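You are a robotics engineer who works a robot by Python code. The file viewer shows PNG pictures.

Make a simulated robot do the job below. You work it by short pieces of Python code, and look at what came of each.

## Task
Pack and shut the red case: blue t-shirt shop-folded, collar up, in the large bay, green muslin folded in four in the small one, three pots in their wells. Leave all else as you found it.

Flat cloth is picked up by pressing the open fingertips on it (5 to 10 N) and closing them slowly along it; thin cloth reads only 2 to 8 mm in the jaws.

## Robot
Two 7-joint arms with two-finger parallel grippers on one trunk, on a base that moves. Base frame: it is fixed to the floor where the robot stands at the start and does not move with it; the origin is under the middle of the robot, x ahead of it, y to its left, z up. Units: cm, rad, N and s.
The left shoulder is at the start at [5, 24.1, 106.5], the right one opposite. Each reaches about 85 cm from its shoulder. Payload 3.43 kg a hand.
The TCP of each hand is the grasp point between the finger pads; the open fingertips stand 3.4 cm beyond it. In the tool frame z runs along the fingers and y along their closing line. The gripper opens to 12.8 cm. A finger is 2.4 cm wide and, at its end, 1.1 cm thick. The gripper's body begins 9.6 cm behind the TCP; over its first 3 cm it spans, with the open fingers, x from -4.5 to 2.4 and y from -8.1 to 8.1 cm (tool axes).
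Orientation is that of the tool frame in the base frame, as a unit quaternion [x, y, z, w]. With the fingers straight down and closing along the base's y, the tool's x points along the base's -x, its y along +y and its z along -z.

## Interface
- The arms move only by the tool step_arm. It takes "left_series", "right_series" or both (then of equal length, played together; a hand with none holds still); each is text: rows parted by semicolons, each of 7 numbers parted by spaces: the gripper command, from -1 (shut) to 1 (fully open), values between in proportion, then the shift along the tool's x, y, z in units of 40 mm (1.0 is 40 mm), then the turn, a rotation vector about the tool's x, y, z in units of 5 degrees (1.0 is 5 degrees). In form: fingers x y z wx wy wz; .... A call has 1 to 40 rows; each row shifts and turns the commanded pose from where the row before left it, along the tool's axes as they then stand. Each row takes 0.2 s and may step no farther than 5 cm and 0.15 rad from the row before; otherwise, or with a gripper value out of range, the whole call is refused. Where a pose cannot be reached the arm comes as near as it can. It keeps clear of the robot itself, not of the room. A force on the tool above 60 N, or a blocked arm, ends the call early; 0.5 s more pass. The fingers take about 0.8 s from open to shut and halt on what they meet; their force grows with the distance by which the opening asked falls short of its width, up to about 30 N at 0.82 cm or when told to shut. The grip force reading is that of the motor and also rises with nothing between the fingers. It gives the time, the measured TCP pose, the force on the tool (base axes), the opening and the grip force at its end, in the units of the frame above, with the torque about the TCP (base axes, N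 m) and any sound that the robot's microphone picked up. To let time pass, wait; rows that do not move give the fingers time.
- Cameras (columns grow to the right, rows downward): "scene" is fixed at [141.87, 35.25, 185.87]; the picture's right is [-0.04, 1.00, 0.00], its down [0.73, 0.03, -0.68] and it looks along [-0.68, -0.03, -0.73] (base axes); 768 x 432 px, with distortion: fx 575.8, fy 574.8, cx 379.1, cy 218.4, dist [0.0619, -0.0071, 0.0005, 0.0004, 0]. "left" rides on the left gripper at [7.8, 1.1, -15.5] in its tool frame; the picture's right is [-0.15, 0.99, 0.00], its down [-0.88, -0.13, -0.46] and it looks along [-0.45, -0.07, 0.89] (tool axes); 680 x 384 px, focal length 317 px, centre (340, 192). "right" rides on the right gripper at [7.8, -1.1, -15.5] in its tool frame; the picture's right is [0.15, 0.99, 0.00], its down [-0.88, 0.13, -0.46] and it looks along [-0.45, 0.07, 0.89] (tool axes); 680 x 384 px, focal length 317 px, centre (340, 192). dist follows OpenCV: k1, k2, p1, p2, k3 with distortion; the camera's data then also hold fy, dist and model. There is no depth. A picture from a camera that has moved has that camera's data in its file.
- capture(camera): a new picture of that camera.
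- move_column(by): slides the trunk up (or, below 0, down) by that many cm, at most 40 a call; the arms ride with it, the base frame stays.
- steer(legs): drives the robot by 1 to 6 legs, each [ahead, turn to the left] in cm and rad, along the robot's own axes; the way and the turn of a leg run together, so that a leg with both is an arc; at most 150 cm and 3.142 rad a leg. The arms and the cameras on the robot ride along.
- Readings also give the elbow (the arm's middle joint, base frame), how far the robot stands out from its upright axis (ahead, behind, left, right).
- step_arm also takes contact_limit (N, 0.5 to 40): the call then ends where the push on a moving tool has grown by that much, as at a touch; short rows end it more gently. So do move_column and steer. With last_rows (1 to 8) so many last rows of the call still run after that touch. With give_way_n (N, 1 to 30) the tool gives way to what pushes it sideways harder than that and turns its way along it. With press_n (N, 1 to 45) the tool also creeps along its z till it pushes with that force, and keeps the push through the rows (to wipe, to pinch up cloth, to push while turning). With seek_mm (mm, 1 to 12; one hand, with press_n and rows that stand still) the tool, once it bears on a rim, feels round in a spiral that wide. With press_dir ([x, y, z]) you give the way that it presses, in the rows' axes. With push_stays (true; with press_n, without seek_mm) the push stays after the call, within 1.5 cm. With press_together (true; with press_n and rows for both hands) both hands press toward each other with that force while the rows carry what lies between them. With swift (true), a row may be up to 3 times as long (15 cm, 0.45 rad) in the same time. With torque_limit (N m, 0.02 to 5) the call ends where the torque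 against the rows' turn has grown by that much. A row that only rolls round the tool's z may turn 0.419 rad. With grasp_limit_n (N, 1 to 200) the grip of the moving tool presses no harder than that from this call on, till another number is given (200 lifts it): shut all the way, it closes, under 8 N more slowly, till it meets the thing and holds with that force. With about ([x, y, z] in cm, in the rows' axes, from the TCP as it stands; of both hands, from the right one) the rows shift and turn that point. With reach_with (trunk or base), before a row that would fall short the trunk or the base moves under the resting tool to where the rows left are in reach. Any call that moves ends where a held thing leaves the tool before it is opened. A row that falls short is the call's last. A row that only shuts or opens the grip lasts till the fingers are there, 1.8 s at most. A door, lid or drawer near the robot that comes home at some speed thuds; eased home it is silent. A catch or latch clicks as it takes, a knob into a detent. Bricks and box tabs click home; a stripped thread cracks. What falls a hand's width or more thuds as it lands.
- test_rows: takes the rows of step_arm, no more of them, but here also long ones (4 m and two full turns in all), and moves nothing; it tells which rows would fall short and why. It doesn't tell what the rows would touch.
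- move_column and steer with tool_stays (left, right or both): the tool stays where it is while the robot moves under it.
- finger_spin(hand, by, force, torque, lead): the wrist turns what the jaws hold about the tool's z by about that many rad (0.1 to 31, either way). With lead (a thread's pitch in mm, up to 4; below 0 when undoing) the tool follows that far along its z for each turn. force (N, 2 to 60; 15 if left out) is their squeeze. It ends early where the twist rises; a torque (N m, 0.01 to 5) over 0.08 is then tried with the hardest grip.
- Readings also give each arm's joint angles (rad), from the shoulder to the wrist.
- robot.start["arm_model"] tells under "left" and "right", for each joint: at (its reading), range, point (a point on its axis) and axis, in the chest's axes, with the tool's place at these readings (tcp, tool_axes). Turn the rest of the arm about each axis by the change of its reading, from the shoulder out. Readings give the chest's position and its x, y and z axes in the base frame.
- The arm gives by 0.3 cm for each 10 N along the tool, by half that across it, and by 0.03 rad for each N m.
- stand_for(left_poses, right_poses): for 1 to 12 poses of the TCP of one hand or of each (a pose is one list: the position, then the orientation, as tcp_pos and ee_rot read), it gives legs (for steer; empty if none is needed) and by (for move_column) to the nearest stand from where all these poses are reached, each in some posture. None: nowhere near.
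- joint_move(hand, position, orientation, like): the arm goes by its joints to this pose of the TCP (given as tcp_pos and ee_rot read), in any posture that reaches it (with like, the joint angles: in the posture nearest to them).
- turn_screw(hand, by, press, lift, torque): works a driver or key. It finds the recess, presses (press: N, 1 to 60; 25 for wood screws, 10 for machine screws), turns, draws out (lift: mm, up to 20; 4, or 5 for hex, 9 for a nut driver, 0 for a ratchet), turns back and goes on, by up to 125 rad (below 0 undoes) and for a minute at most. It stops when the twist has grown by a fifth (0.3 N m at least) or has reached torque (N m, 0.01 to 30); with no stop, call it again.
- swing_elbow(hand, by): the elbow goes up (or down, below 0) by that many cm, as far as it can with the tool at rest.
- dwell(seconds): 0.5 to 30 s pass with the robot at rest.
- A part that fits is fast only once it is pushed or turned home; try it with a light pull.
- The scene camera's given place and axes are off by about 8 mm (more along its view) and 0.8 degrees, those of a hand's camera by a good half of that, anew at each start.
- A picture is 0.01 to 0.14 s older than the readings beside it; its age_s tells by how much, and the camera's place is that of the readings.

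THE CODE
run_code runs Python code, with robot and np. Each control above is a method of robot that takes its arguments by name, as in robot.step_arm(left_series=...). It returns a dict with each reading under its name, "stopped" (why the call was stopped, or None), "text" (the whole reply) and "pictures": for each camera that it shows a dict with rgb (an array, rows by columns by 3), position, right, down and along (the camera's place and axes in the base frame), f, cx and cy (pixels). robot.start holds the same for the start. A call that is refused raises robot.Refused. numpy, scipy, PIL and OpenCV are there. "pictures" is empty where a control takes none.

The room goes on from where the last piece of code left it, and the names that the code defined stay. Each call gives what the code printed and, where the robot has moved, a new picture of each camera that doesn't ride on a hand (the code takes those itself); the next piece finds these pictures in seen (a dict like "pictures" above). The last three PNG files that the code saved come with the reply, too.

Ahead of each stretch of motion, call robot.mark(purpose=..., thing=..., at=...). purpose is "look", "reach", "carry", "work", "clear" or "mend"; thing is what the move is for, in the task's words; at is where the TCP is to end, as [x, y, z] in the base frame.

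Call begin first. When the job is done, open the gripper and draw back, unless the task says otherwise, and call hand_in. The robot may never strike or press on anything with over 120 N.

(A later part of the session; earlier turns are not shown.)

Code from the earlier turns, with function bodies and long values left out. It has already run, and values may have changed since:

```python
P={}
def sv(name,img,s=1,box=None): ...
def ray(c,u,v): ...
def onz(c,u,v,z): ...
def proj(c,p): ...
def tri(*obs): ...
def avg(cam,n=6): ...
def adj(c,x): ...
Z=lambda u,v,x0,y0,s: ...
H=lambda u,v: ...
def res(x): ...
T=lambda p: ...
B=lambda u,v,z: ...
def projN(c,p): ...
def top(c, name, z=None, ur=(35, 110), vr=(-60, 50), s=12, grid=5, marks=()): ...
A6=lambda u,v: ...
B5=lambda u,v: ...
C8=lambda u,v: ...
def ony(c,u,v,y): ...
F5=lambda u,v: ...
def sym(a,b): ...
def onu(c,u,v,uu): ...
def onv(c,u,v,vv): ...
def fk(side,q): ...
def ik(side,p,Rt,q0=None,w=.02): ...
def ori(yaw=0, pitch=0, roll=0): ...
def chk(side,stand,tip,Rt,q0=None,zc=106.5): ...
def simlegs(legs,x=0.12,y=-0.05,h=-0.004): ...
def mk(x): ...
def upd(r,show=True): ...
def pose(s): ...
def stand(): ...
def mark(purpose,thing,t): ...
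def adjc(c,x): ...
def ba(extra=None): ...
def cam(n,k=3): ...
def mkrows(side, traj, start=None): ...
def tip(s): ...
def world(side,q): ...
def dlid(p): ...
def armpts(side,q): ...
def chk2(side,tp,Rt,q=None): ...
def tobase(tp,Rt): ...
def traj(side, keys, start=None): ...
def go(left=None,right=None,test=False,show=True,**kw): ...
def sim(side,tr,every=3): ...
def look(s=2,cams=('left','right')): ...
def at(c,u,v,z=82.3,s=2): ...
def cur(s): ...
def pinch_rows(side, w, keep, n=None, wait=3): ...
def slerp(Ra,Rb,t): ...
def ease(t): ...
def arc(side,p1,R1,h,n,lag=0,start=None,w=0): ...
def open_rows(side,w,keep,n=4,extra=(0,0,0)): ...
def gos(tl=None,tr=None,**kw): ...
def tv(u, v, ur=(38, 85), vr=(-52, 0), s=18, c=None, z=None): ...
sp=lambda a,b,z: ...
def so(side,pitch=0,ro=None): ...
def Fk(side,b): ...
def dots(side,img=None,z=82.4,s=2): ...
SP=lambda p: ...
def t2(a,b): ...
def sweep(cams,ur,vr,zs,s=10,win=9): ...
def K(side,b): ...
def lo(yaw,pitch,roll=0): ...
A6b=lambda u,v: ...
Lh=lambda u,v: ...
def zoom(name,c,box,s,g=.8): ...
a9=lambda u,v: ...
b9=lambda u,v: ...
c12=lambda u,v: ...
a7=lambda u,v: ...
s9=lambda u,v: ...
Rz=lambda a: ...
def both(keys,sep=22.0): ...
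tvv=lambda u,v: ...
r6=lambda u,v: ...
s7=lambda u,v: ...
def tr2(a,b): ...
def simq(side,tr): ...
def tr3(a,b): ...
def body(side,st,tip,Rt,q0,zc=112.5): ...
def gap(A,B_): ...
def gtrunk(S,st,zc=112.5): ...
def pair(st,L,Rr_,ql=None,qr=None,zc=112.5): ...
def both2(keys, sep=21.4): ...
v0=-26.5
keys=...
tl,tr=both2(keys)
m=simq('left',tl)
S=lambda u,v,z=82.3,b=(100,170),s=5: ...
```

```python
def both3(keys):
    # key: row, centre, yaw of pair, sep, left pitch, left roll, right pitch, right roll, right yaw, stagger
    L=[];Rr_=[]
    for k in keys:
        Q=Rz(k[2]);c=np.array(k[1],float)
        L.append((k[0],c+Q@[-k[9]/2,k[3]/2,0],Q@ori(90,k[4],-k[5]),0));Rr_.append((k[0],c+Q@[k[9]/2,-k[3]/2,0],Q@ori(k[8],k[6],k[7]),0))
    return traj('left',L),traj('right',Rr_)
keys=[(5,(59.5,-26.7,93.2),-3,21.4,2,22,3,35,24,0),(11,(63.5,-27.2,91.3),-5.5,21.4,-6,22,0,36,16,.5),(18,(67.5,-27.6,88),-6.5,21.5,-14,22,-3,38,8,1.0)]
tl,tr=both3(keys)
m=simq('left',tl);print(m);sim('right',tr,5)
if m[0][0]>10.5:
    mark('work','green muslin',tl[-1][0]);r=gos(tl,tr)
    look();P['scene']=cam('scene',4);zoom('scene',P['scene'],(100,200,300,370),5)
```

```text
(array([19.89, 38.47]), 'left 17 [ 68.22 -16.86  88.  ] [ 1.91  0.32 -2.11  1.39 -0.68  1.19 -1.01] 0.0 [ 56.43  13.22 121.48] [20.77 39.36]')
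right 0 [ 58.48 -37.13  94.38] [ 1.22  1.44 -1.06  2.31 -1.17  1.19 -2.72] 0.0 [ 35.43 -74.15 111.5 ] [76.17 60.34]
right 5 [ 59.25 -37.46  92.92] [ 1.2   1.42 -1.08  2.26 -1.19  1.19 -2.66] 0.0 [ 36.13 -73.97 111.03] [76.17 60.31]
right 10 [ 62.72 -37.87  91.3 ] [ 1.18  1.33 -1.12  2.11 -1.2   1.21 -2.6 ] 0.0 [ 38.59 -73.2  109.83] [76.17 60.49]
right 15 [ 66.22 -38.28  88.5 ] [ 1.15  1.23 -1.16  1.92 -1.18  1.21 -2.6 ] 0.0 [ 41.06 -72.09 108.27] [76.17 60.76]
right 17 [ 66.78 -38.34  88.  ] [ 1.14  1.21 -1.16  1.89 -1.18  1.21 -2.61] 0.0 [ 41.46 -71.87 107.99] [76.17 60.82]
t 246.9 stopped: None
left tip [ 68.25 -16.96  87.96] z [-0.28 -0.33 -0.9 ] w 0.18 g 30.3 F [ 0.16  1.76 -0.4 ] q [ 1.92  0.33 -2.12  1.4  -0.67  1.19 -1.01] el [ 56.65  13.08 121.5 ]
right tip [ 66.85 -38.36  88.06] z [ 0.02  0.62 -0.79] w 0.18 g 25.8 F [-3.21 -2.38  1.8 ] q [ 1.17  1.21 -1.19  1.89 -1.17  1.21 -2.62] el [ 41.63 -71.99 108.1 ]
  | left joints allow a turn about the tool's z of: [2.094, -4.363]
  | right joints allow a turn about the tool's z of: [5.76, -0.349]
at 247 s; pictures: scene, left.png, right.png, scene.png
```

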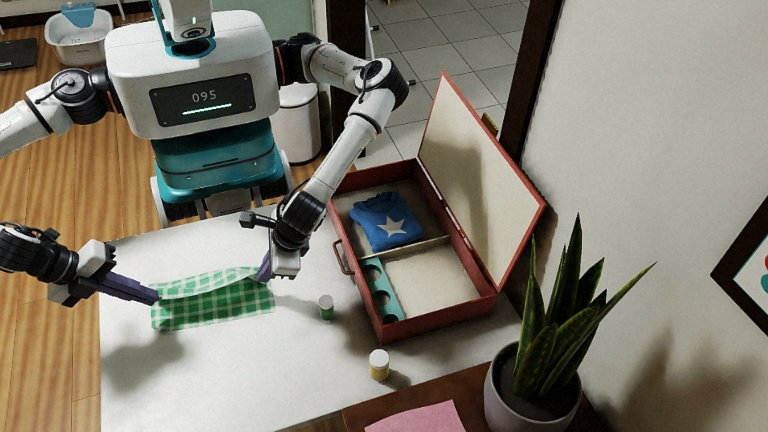

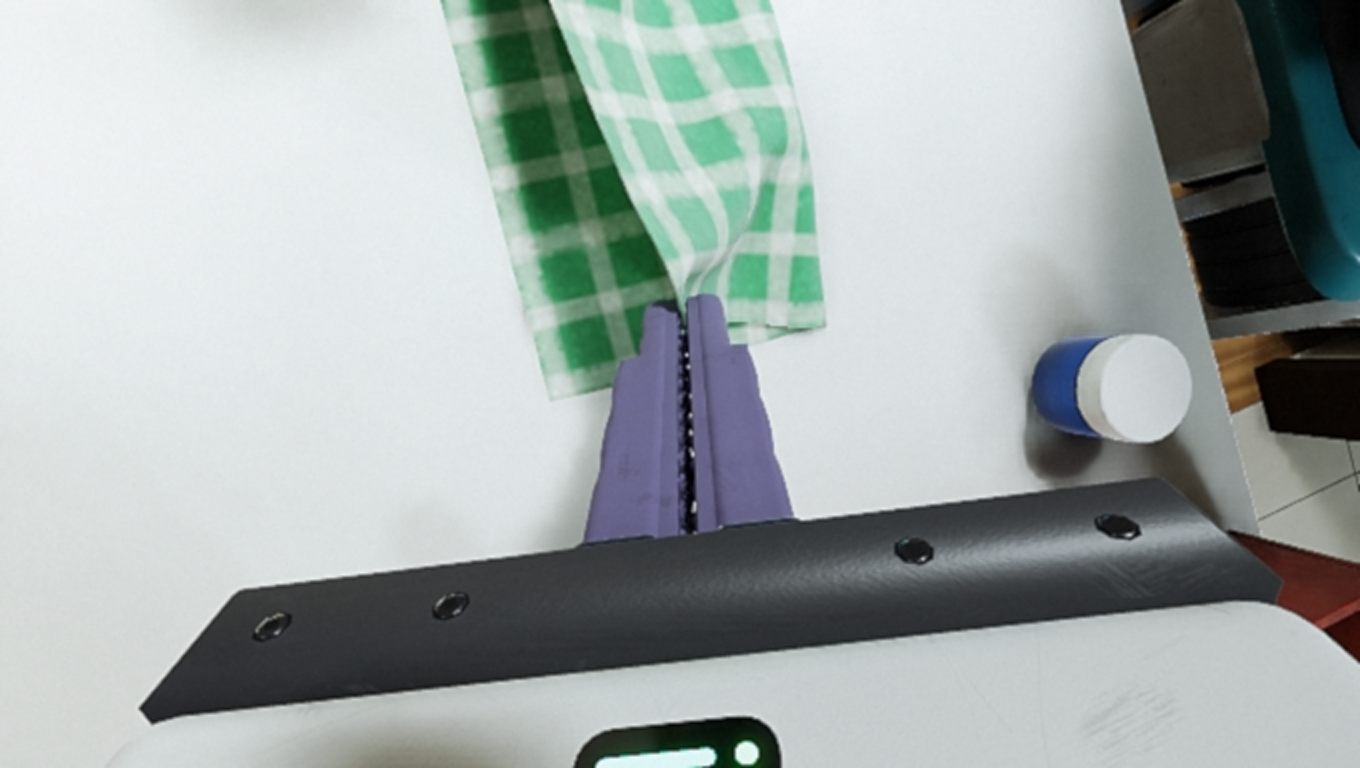

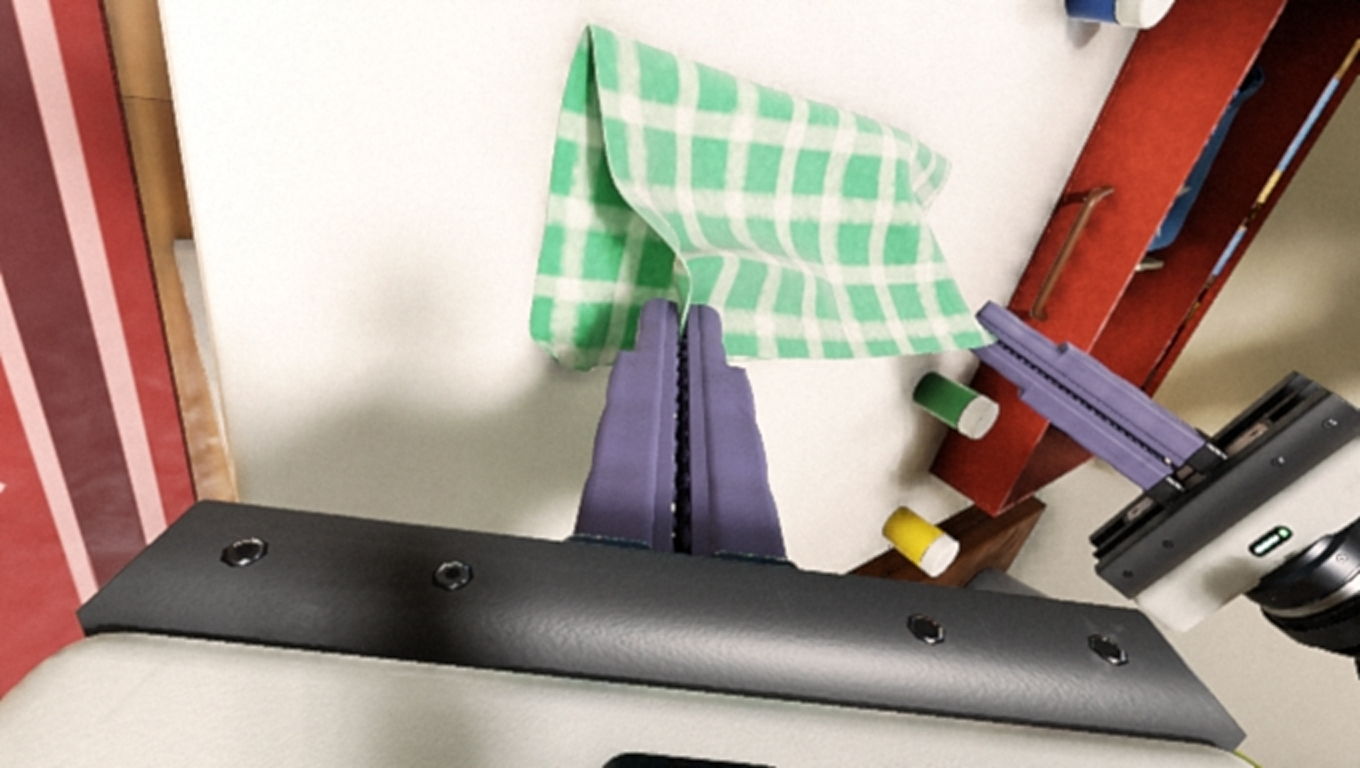

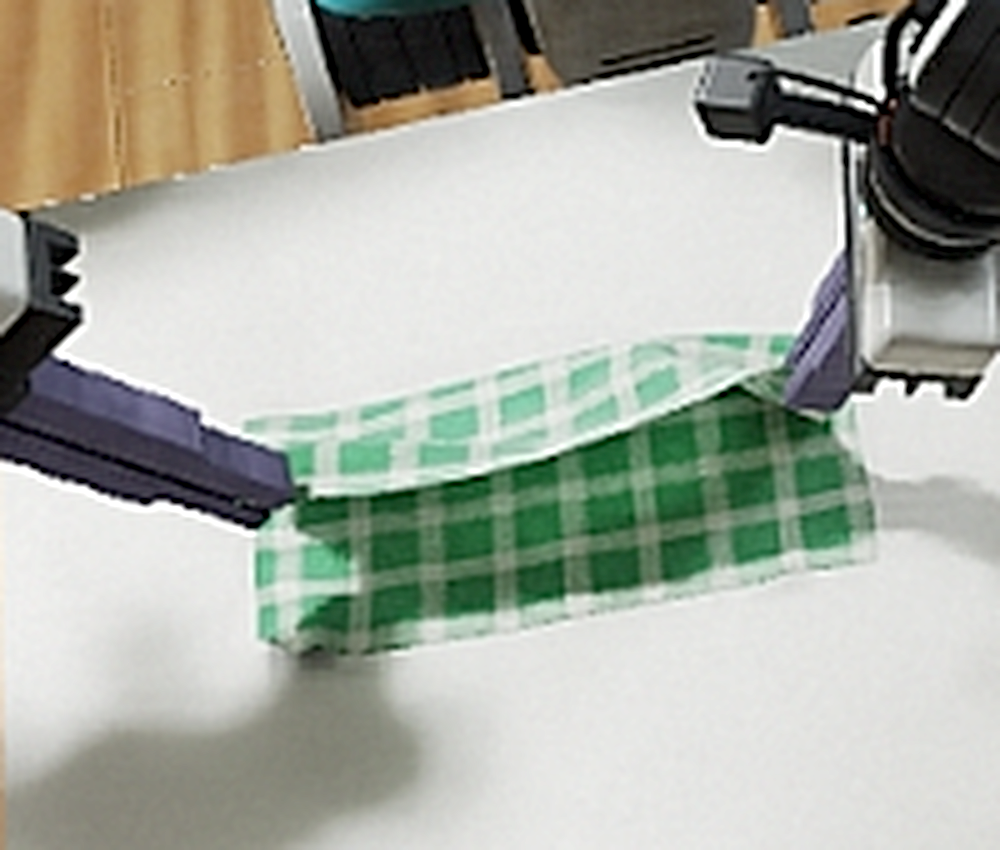

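```python
S=lambda u,v,z=82.3,b=(100,200),s=5:T(onz(P['scene'],*Z(u,v,*b,s),z))
print('far L',S(878,560),at('left',551,400),'far R',S(258,640),at('right',531,338),at('right',580,370))
print('crease L',at('left',826,327,82.8),at('right',950,165,82.8),'crease R',at('right',590,24,83),S(245,420,83),'crease mid',at('left',775,0,83),at('right',800,100,83))
top(P['right'],'top',z=82.5,ur=(50,85),vr=(-45,-5),s=24)
top(P['left'],'topl',z=82.5,ur=(50,85),vr=(-45,-5),s=24);
```

```text
far L [ 73.66 -15.81  82.3 ] [ 73.32 -15.9   82.3 ] far R [ 69.29 -40.39  82.3 ] [ 69.41 -40.66  82.3 ] [ 71.21 -38.19  82.3 ]
crease L [ 61.22 -14.73  82.8 ] [ 61.1  -15.94  82.8 ] crease R [ 58.36 -40.18  83.  ] [ 58.29 -39.94  83.  ] crease mid [ 58.9  -28.23  83.  ] [ 59.31 -29.9   83.  ]
at 247 s; pictures: top.png, topl.png
```

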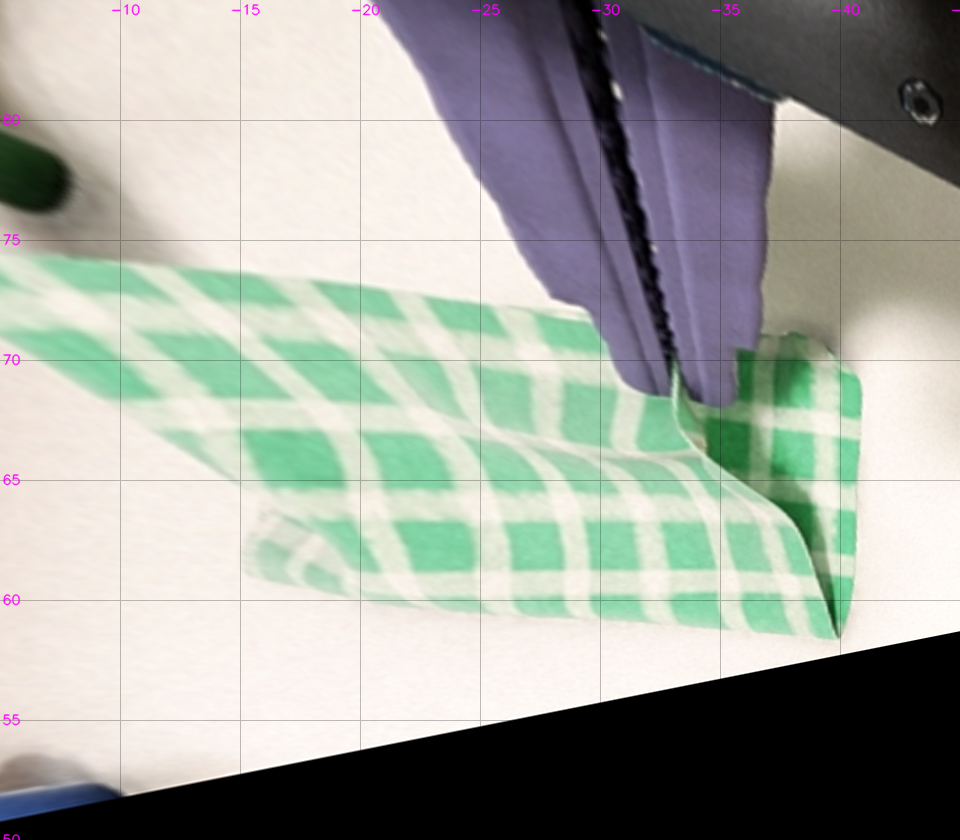

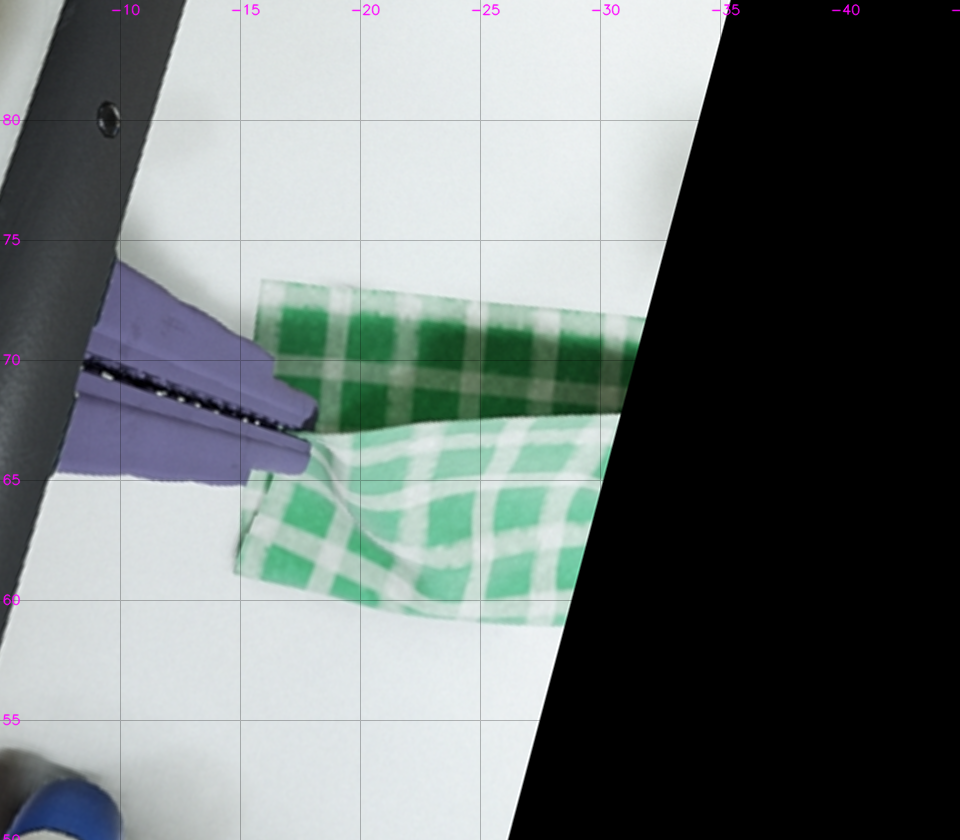

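```python
Q=Rz(-6.5)
tl=traj('left',[(5,(70.0,-16.9,86.0),Q@ori(90,-21,-18),0),(10,(71.0,-16.9,83.9),Q@ori(90,-27,-15),0)])
tr=traj('right',[(5,(68.5,-38.7,86.0),Q@ori(4,-3,40),0),(10,(69.5,-38.9,83.8),Q@ori(0,-3,42),0)])
m=simq('left',tl);print(m,simq('right',tr))
if m[0][0]>10.5:
    mark('work','green muslin',tl[-1][0]);r=gos(tl,tr)
    look();P['scene']=cam('scene',4);zoom('scene',P['scene'],(100,200,300,370),5)
```

```text
(array([21.21, 39.67]), 'left 9 [ 71.  -16.9  83.9] [ 1.67 -0.01 -2.14  0.72 -0.63  1.61 -1.19] 0.0 [ 58.97   3.04 114.52] [28.17 41.78]') (array([76.15, 60.88]), 'right 9 [ 69.5 -38.9  83.8] [ 1.08  1.16 -1.22  1.72 -1.11  1.13 -2.67] 0.0 [ 42.45 -71.12 106.35] [76.15 61.63]')
t 249.5 stopped: None
left tip [ 70.96 -16.88  83.9 ] z [-0.48 -0.18 -0.86] w 0.18 g 29.9 F [ 1.6  -0.31 -1.7 ] q [ 1.67  0.   -2.13  0.74 -0.63  1.61 -1.19] el [ 59.19   3.24 114.5 ]
right tip [ 69.47 -38.93  83.77] z [ 0.02  0.67 -0.75] w 0.18 g 25.8 F [-2.19 -0.1   1.6 ] q [ 1.08  1.15 -1.21  1.73 -1.13  1.13 -2.65] el [ 42.46 -71.25 106.2 ]
  | left joints allow a turn about the tool's z of: [1.92, -4.363]
  | right joints allow a turn about the tool's z of: [5.76, -0.349]
at 249 s; pictures: scene, left.png, right.png, scene.png
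```

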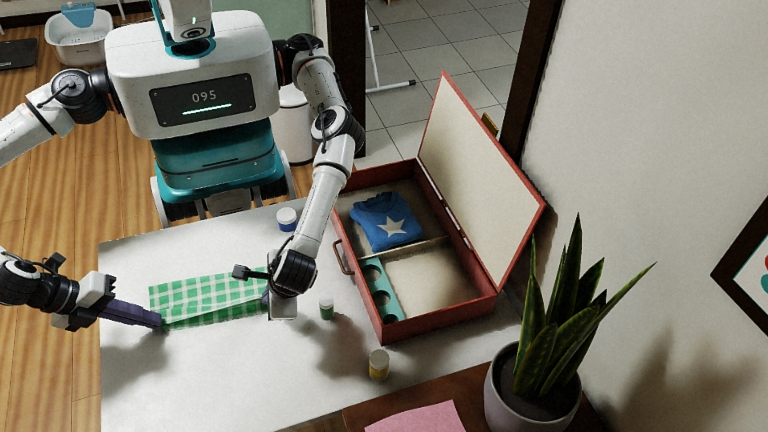

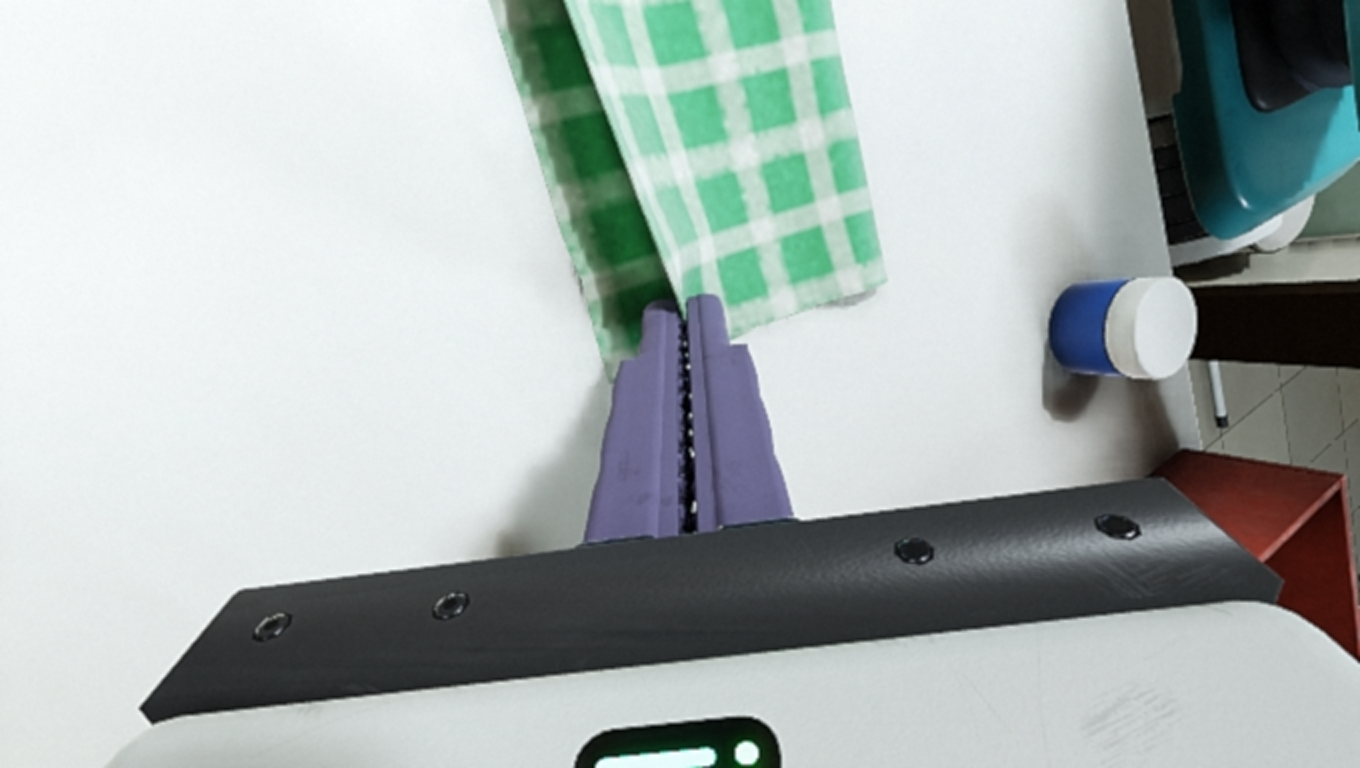

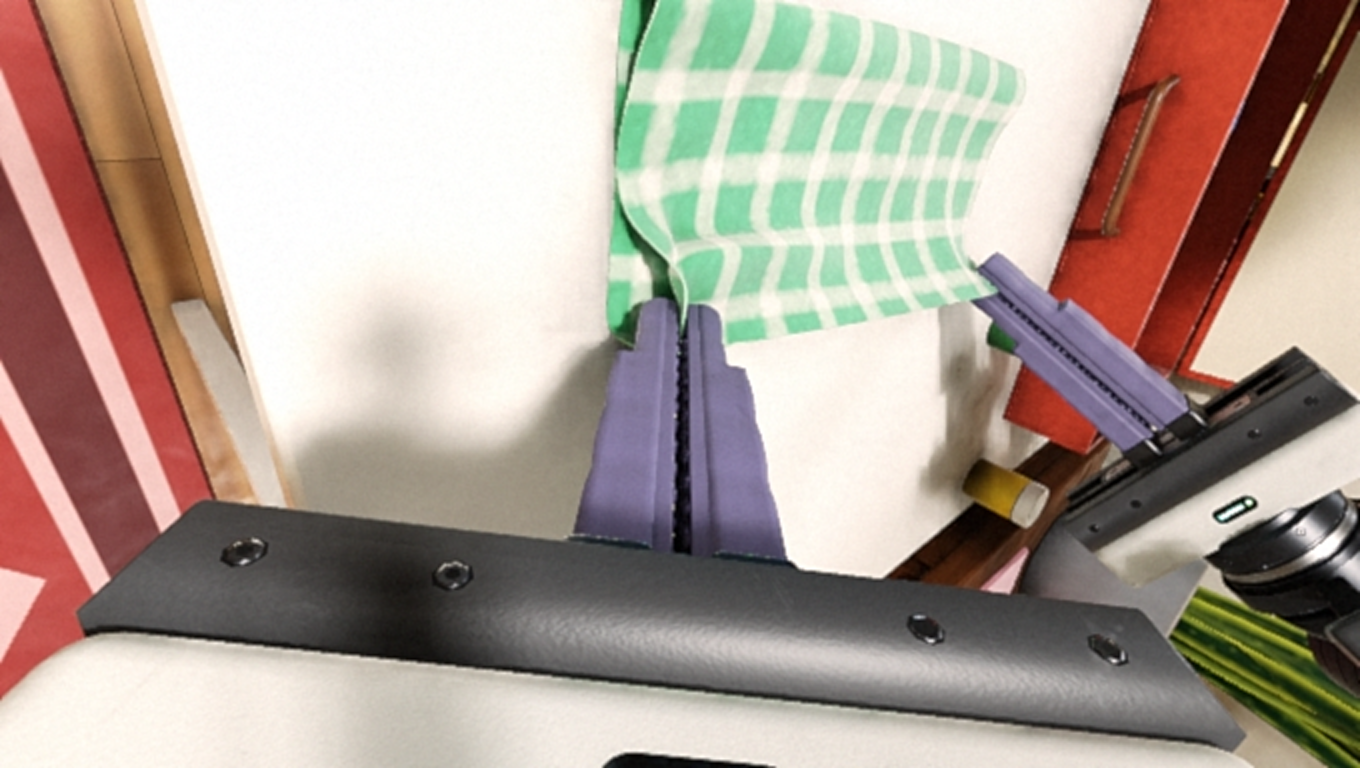

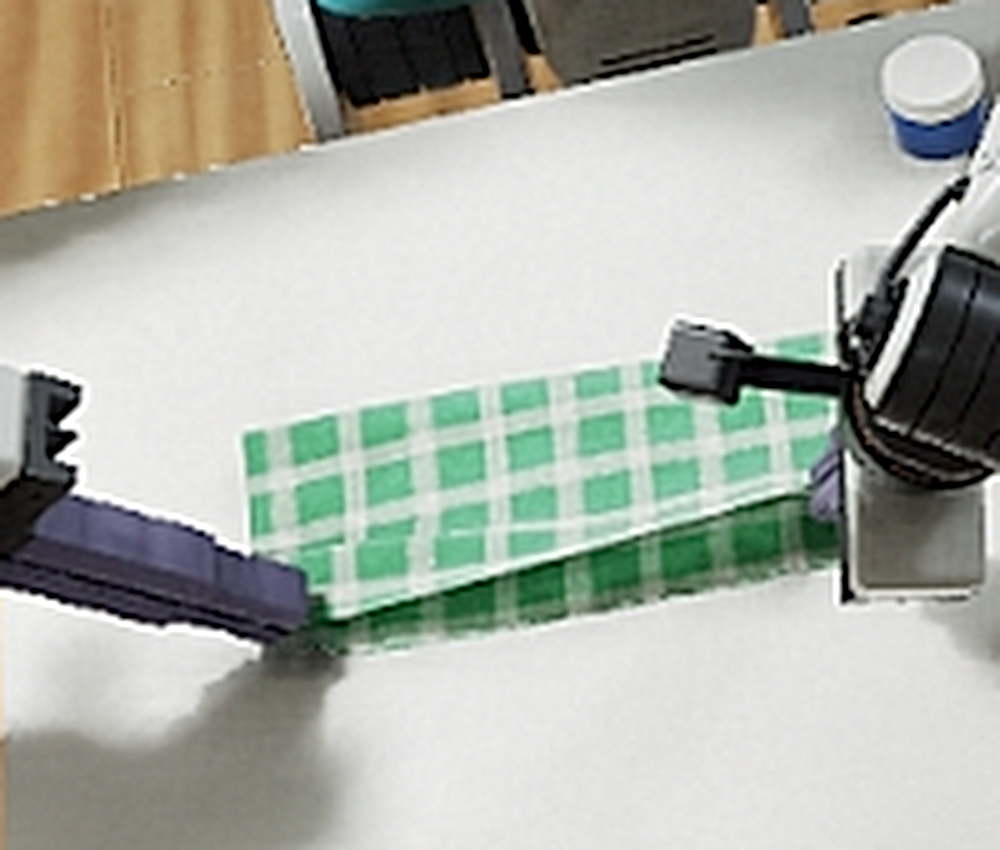

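```python
Q=Rz(-6.5);d=Q[:,0];e=Q[:,1]
ol=open_rows('left',1.8,-1,4);orr=open_rows('right',1.8,-1,4)
ol+= [ol[-1]];orr+=[orr[-1]]
pl,Rl,_=ol[-1];pr,Rr,_=orr[-1]
RLp=Q@ori(180,-5,0);RRp=Q@ori(0,13,0)
cF=np.array([72.1,-28.1,0]);cN=np.array([59.8,-27.4,0])
tl=ol+traj('left',[(5,pl+[2.2,1.0,2.2],Rl,1.8),(10,pl+[2.8,-1,6],Q@ori(105,-22,-12),2.4),(20,(72,-25,92),Q@ori(155,-10,-3),3),(28,cF-2*d+[0,0,88],RLp,3)],start=(pl,Rl,1.8))
tr=orr+traj('right',[(5,pr+[.6,-2.4,1.8],Rr,1.8),(10,pr+[-.5,-2.5,6],Q@ori(0,0,34),2.4),(20,(63.5,-32,91),Q@ori(0,10,12),3),(28,cN+2.1*d+[0,0,88],RRp,3)],start=(pr,Rr,1.8))
m=simq('left',tl);print(m,simq('right',tr))
if m[0][0]>10.5:
    mark('reach','green muslin',tl[-1][0]);r=gos(tl,tr)
    look();P['scene']=cam('scene',4);zoom('scene',P['scene'],(100,200,300,370),5)
```

```text
(array([27.78, 41.02]), 'left 32 [ 70.11 -27.87  88.  ] [ 2.09 -0.35 -2.4   1.02 -0.46  1.22  0.75] 0.0 [ 53.85  -6.94 125.35] [31.53 48.83]') (array([58.51, 48.6 ]), 'right 32 [ 61.89 -27.64  88.  ] [ 1.51  0.52 -1.45  2.18 -1.78  1.73 -1.37] 0.0 [ 57.2  -56.8  111.08] [58.51 48.6 ]')
t 256.5 stopped: None
left tip [ 70.11 -27.85  87.94] z [-0.08  0.02 -1.  ] w 2.78 g 0.0 F [ 0.17 -0.39 -1.2 ] q [ 1.95 -0.23 -2.12  1.04 -0.84  1.33  0.92] el [ 56.4   -4.04 122.5 ]
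right tip [ 61.83 -27.7   88.03] z [ 0.22 -0.02 -0.97] w 2.78 g 0.2 F [ 0.15 -0.17  1.3 ] q [ 1.51  0.52 -1.45  2.19 -1.78  1.72 -1.38] el [ 57.15 -57.07 111.1 ]
  | left joints allow a turn about the tool's z of: [4.014, -0.873]
  | right joints allow a turn about the tool's z of: [4.363, -1.571]
at 256 s; pictures: scene, left.png, right.png, scene.png
```

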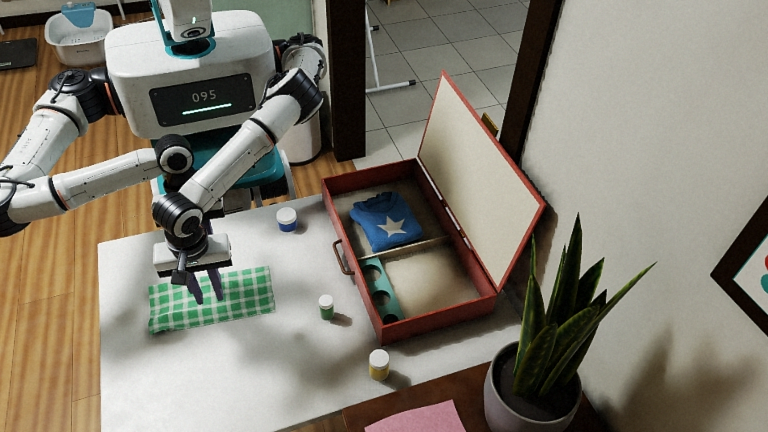

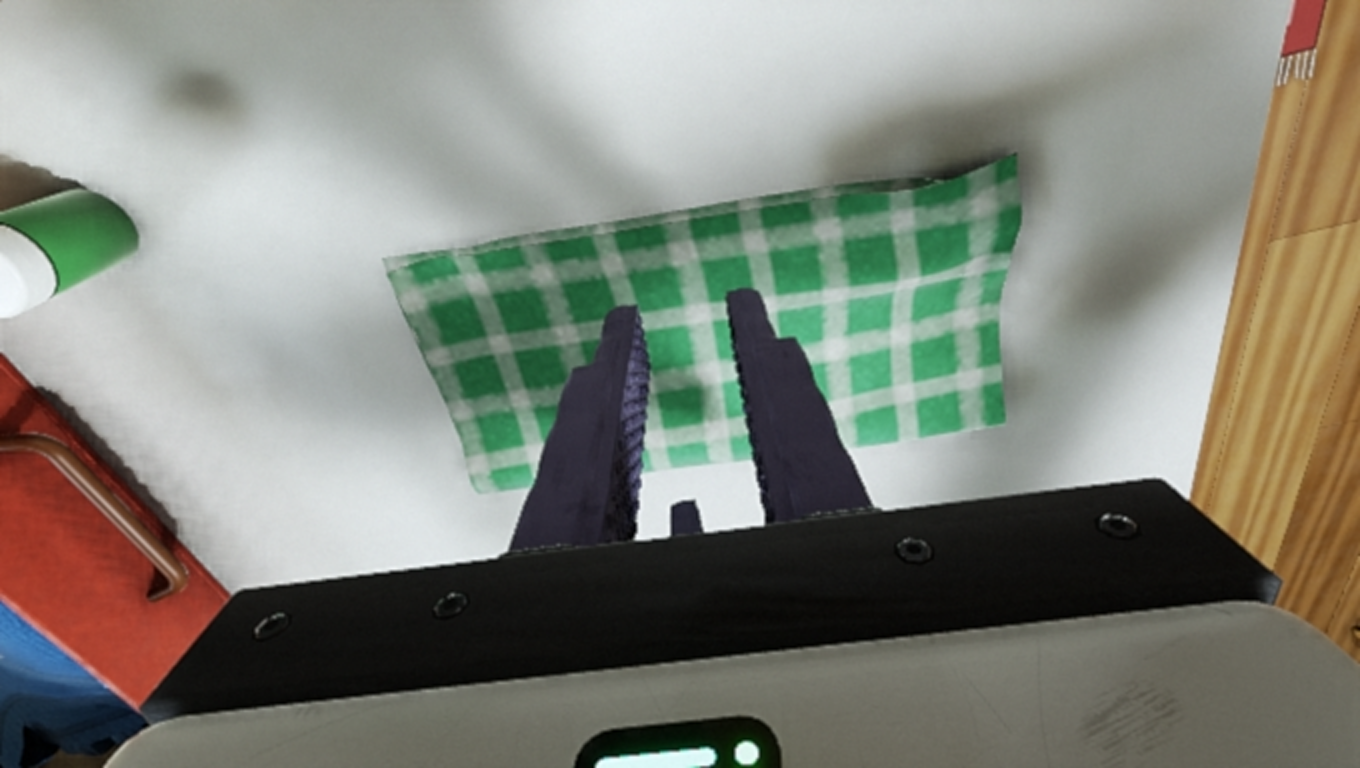

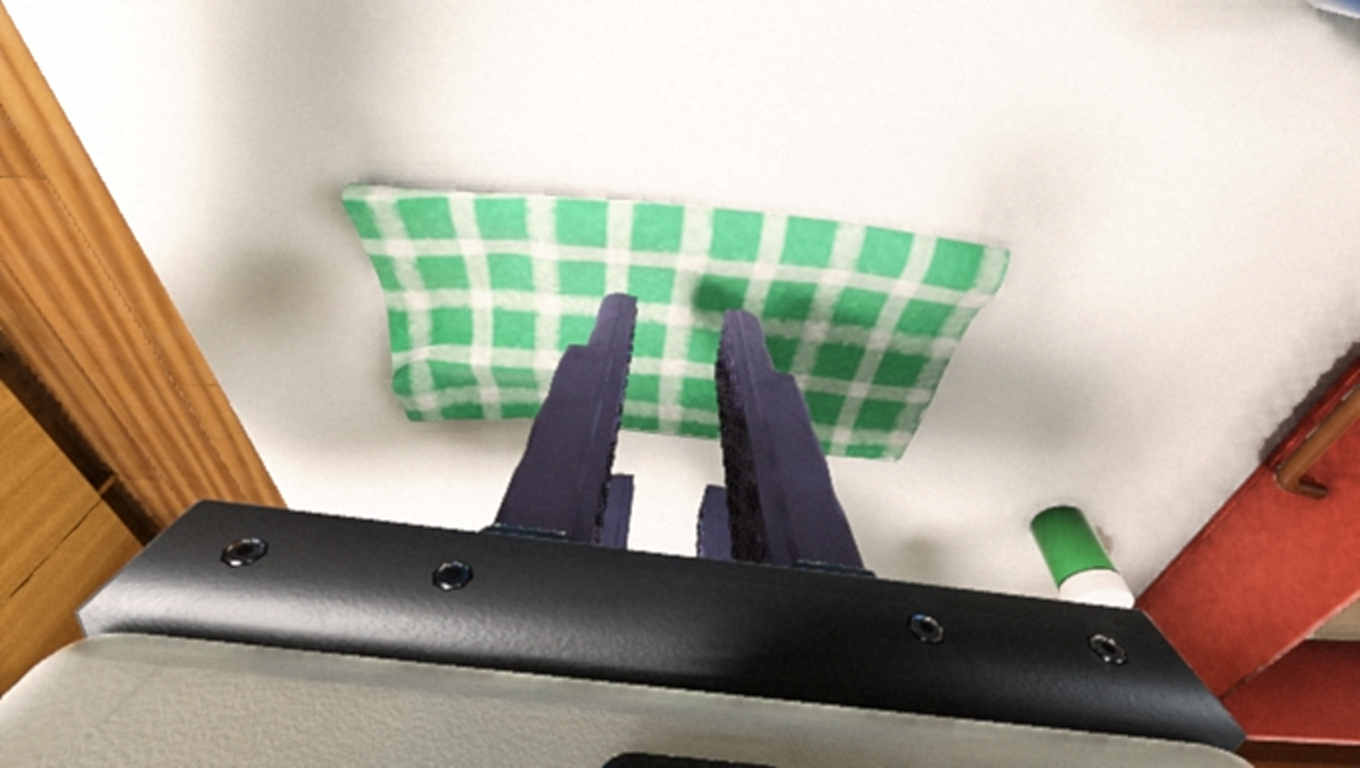

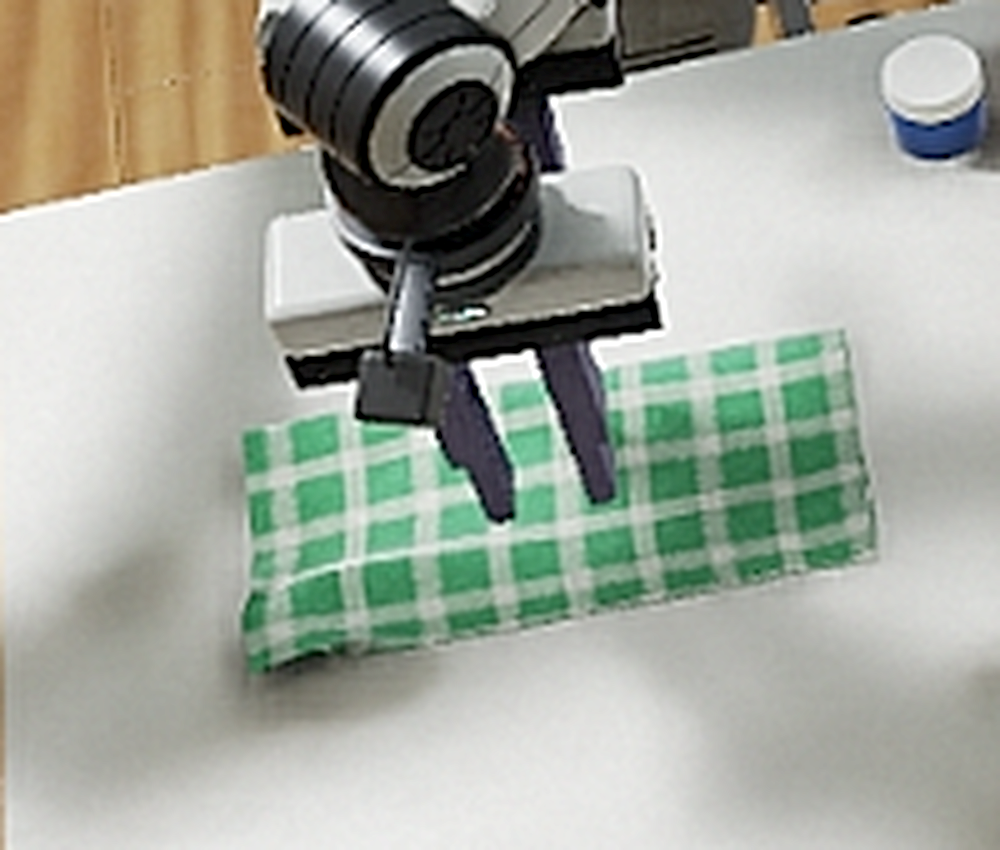

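```python
top(P['right'],'top',z=82.6,ur=(54,78),vr=(-45,-10),s=30,grid=2)
top(P['left'],'topl',z=82.6,ur=(54,78),vr=(-45,-10),s=30,grid=2);
print(at('left',385,258,82.5),at('left',1016,154,83),at('left',478,492,82.8),at('left',1004,422,82.8))
print(at('right',897,460,82.5),at('right',410,420,83),at('right',1008,254,82.8),at('right',343,190,82.8))
```

```text
[ 73.56 -16.4   82.5 ] [ 71.23 -40.81  83.  ] [ 61.35 -14.96  82.8 ] [ 58.76 -40.48  82.8 ]
[ 72.97 -16.13  82.5 ] [ 71.2  -40.65  83.  ] [ 60.87 -15.    82.8 ] [ 59.54 -40.47  82.8 ]
at 256 s; pictures: top.png, topl.png
```

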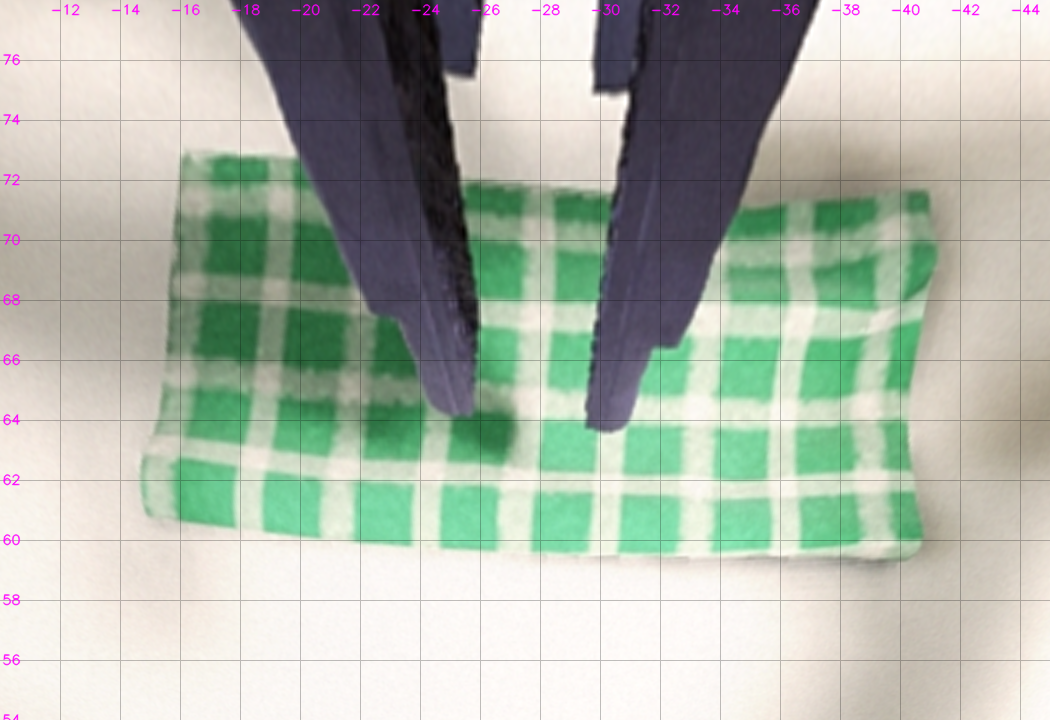

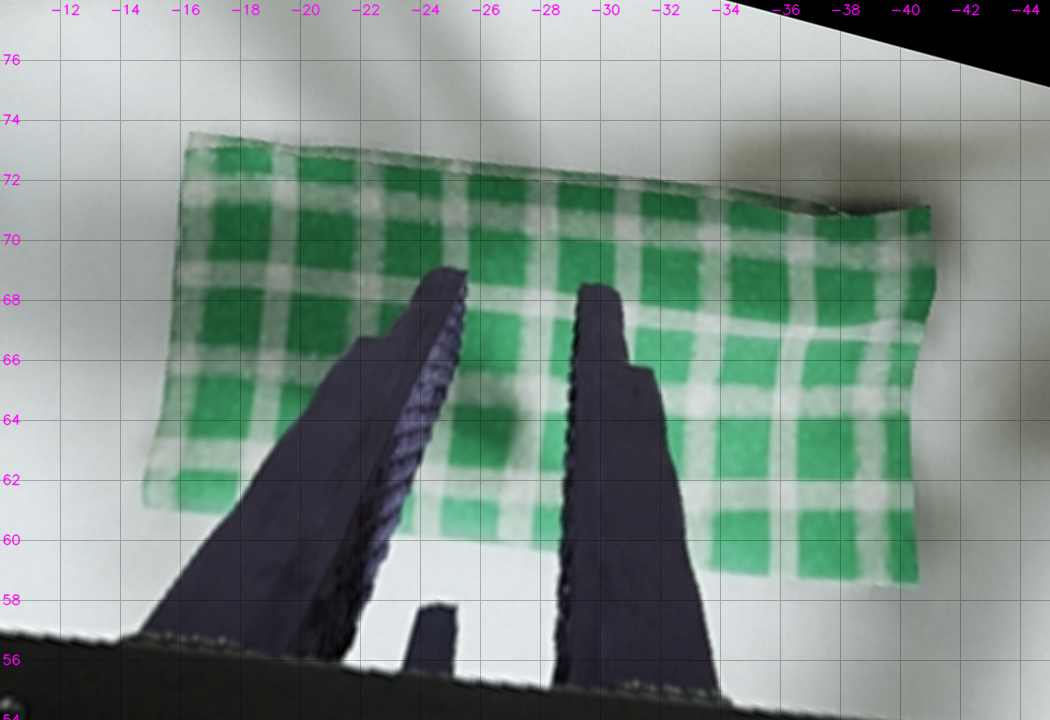

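```python
Q=Rz(-4.5);RLp=Q@ori(180,-4,0);RRp=Q@ori(0,11,0)
tl=traj('left',[(7,(70.3,-28.25,82.8),RLp,3.6)]);tr=traj('right',[(7,(61.9,-27.7,83.0),RRp,3.6)])
mark('reach','green muslin',tl[-1][0]);r=gos(tl,tr)
mark('work','green muslin',tl[-1][0])
r=go(pinch_rows('left',3.6,0,n=10),pinch_rows('right',3.6,0,n=10),press_n=7,press_dir=[.13,0,.99])
look();P['scene']=cam('scene',4);zoom('scene',P['scene'],(100,200,300,370),5)
```

```text
t 258.2 stopped: None
left tip [ 70.3  -28.3   82.81] z [-0.07  0.   -1.  ] w 3.46 g 0.0 F [ 1.56 -0.41 -2.7 ] q [ 1.83 -0.24 -2.12  1.04 -0.95  1.25  0.98] el [ 57.35  -4.1  119.2 ]
right tip [ 61.93 -27.74  83.02] z [ 0.19 -0.02 -0.98] w 3.56 g 0.1 F [-0.48 -0.13  2.5 ] q [ 1.43  0.52 -1.53  2.15 -1.89  1.64 -1.43] el [ 56.89 -57.19 108.6 ]
  | left joints allow a turn about the tool's z of: [4.014, -1.222]
  | right joints allow a turn about the tool's z of: [4.538, -1.571]
t 268.6 stopped: None
left tip [ 70.44 -28.31  82.25] z [-0.07  0.   -1.  ] w 0.18 g 29.3 F [ 1.13 -0.67  7.5 ] q [ 1.82 -0.23 -2.12  1.04 -0.96  1.24  0.99] el [ 57.48  -4.04 118.9 ]
right tip [ 61.95 -27.65  82.38] z [ 0.19 -0.02 -0.98] w 0.18 g 30.0 F [-0.84  0.33  6.3 ] q [ 1.42  0.52 -1.55  2.15 -1.91  1.63 -1.43] el [ 56.83 -57.06 108.3 ]
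  | left joints allow a turn about the tool's z of: [4.014, -1.222]
  | right joints allow a turn about the tool's z of: [4.538, -1.571]
at 269 s; pictures: scene, left.png, right.png, scene.png
```

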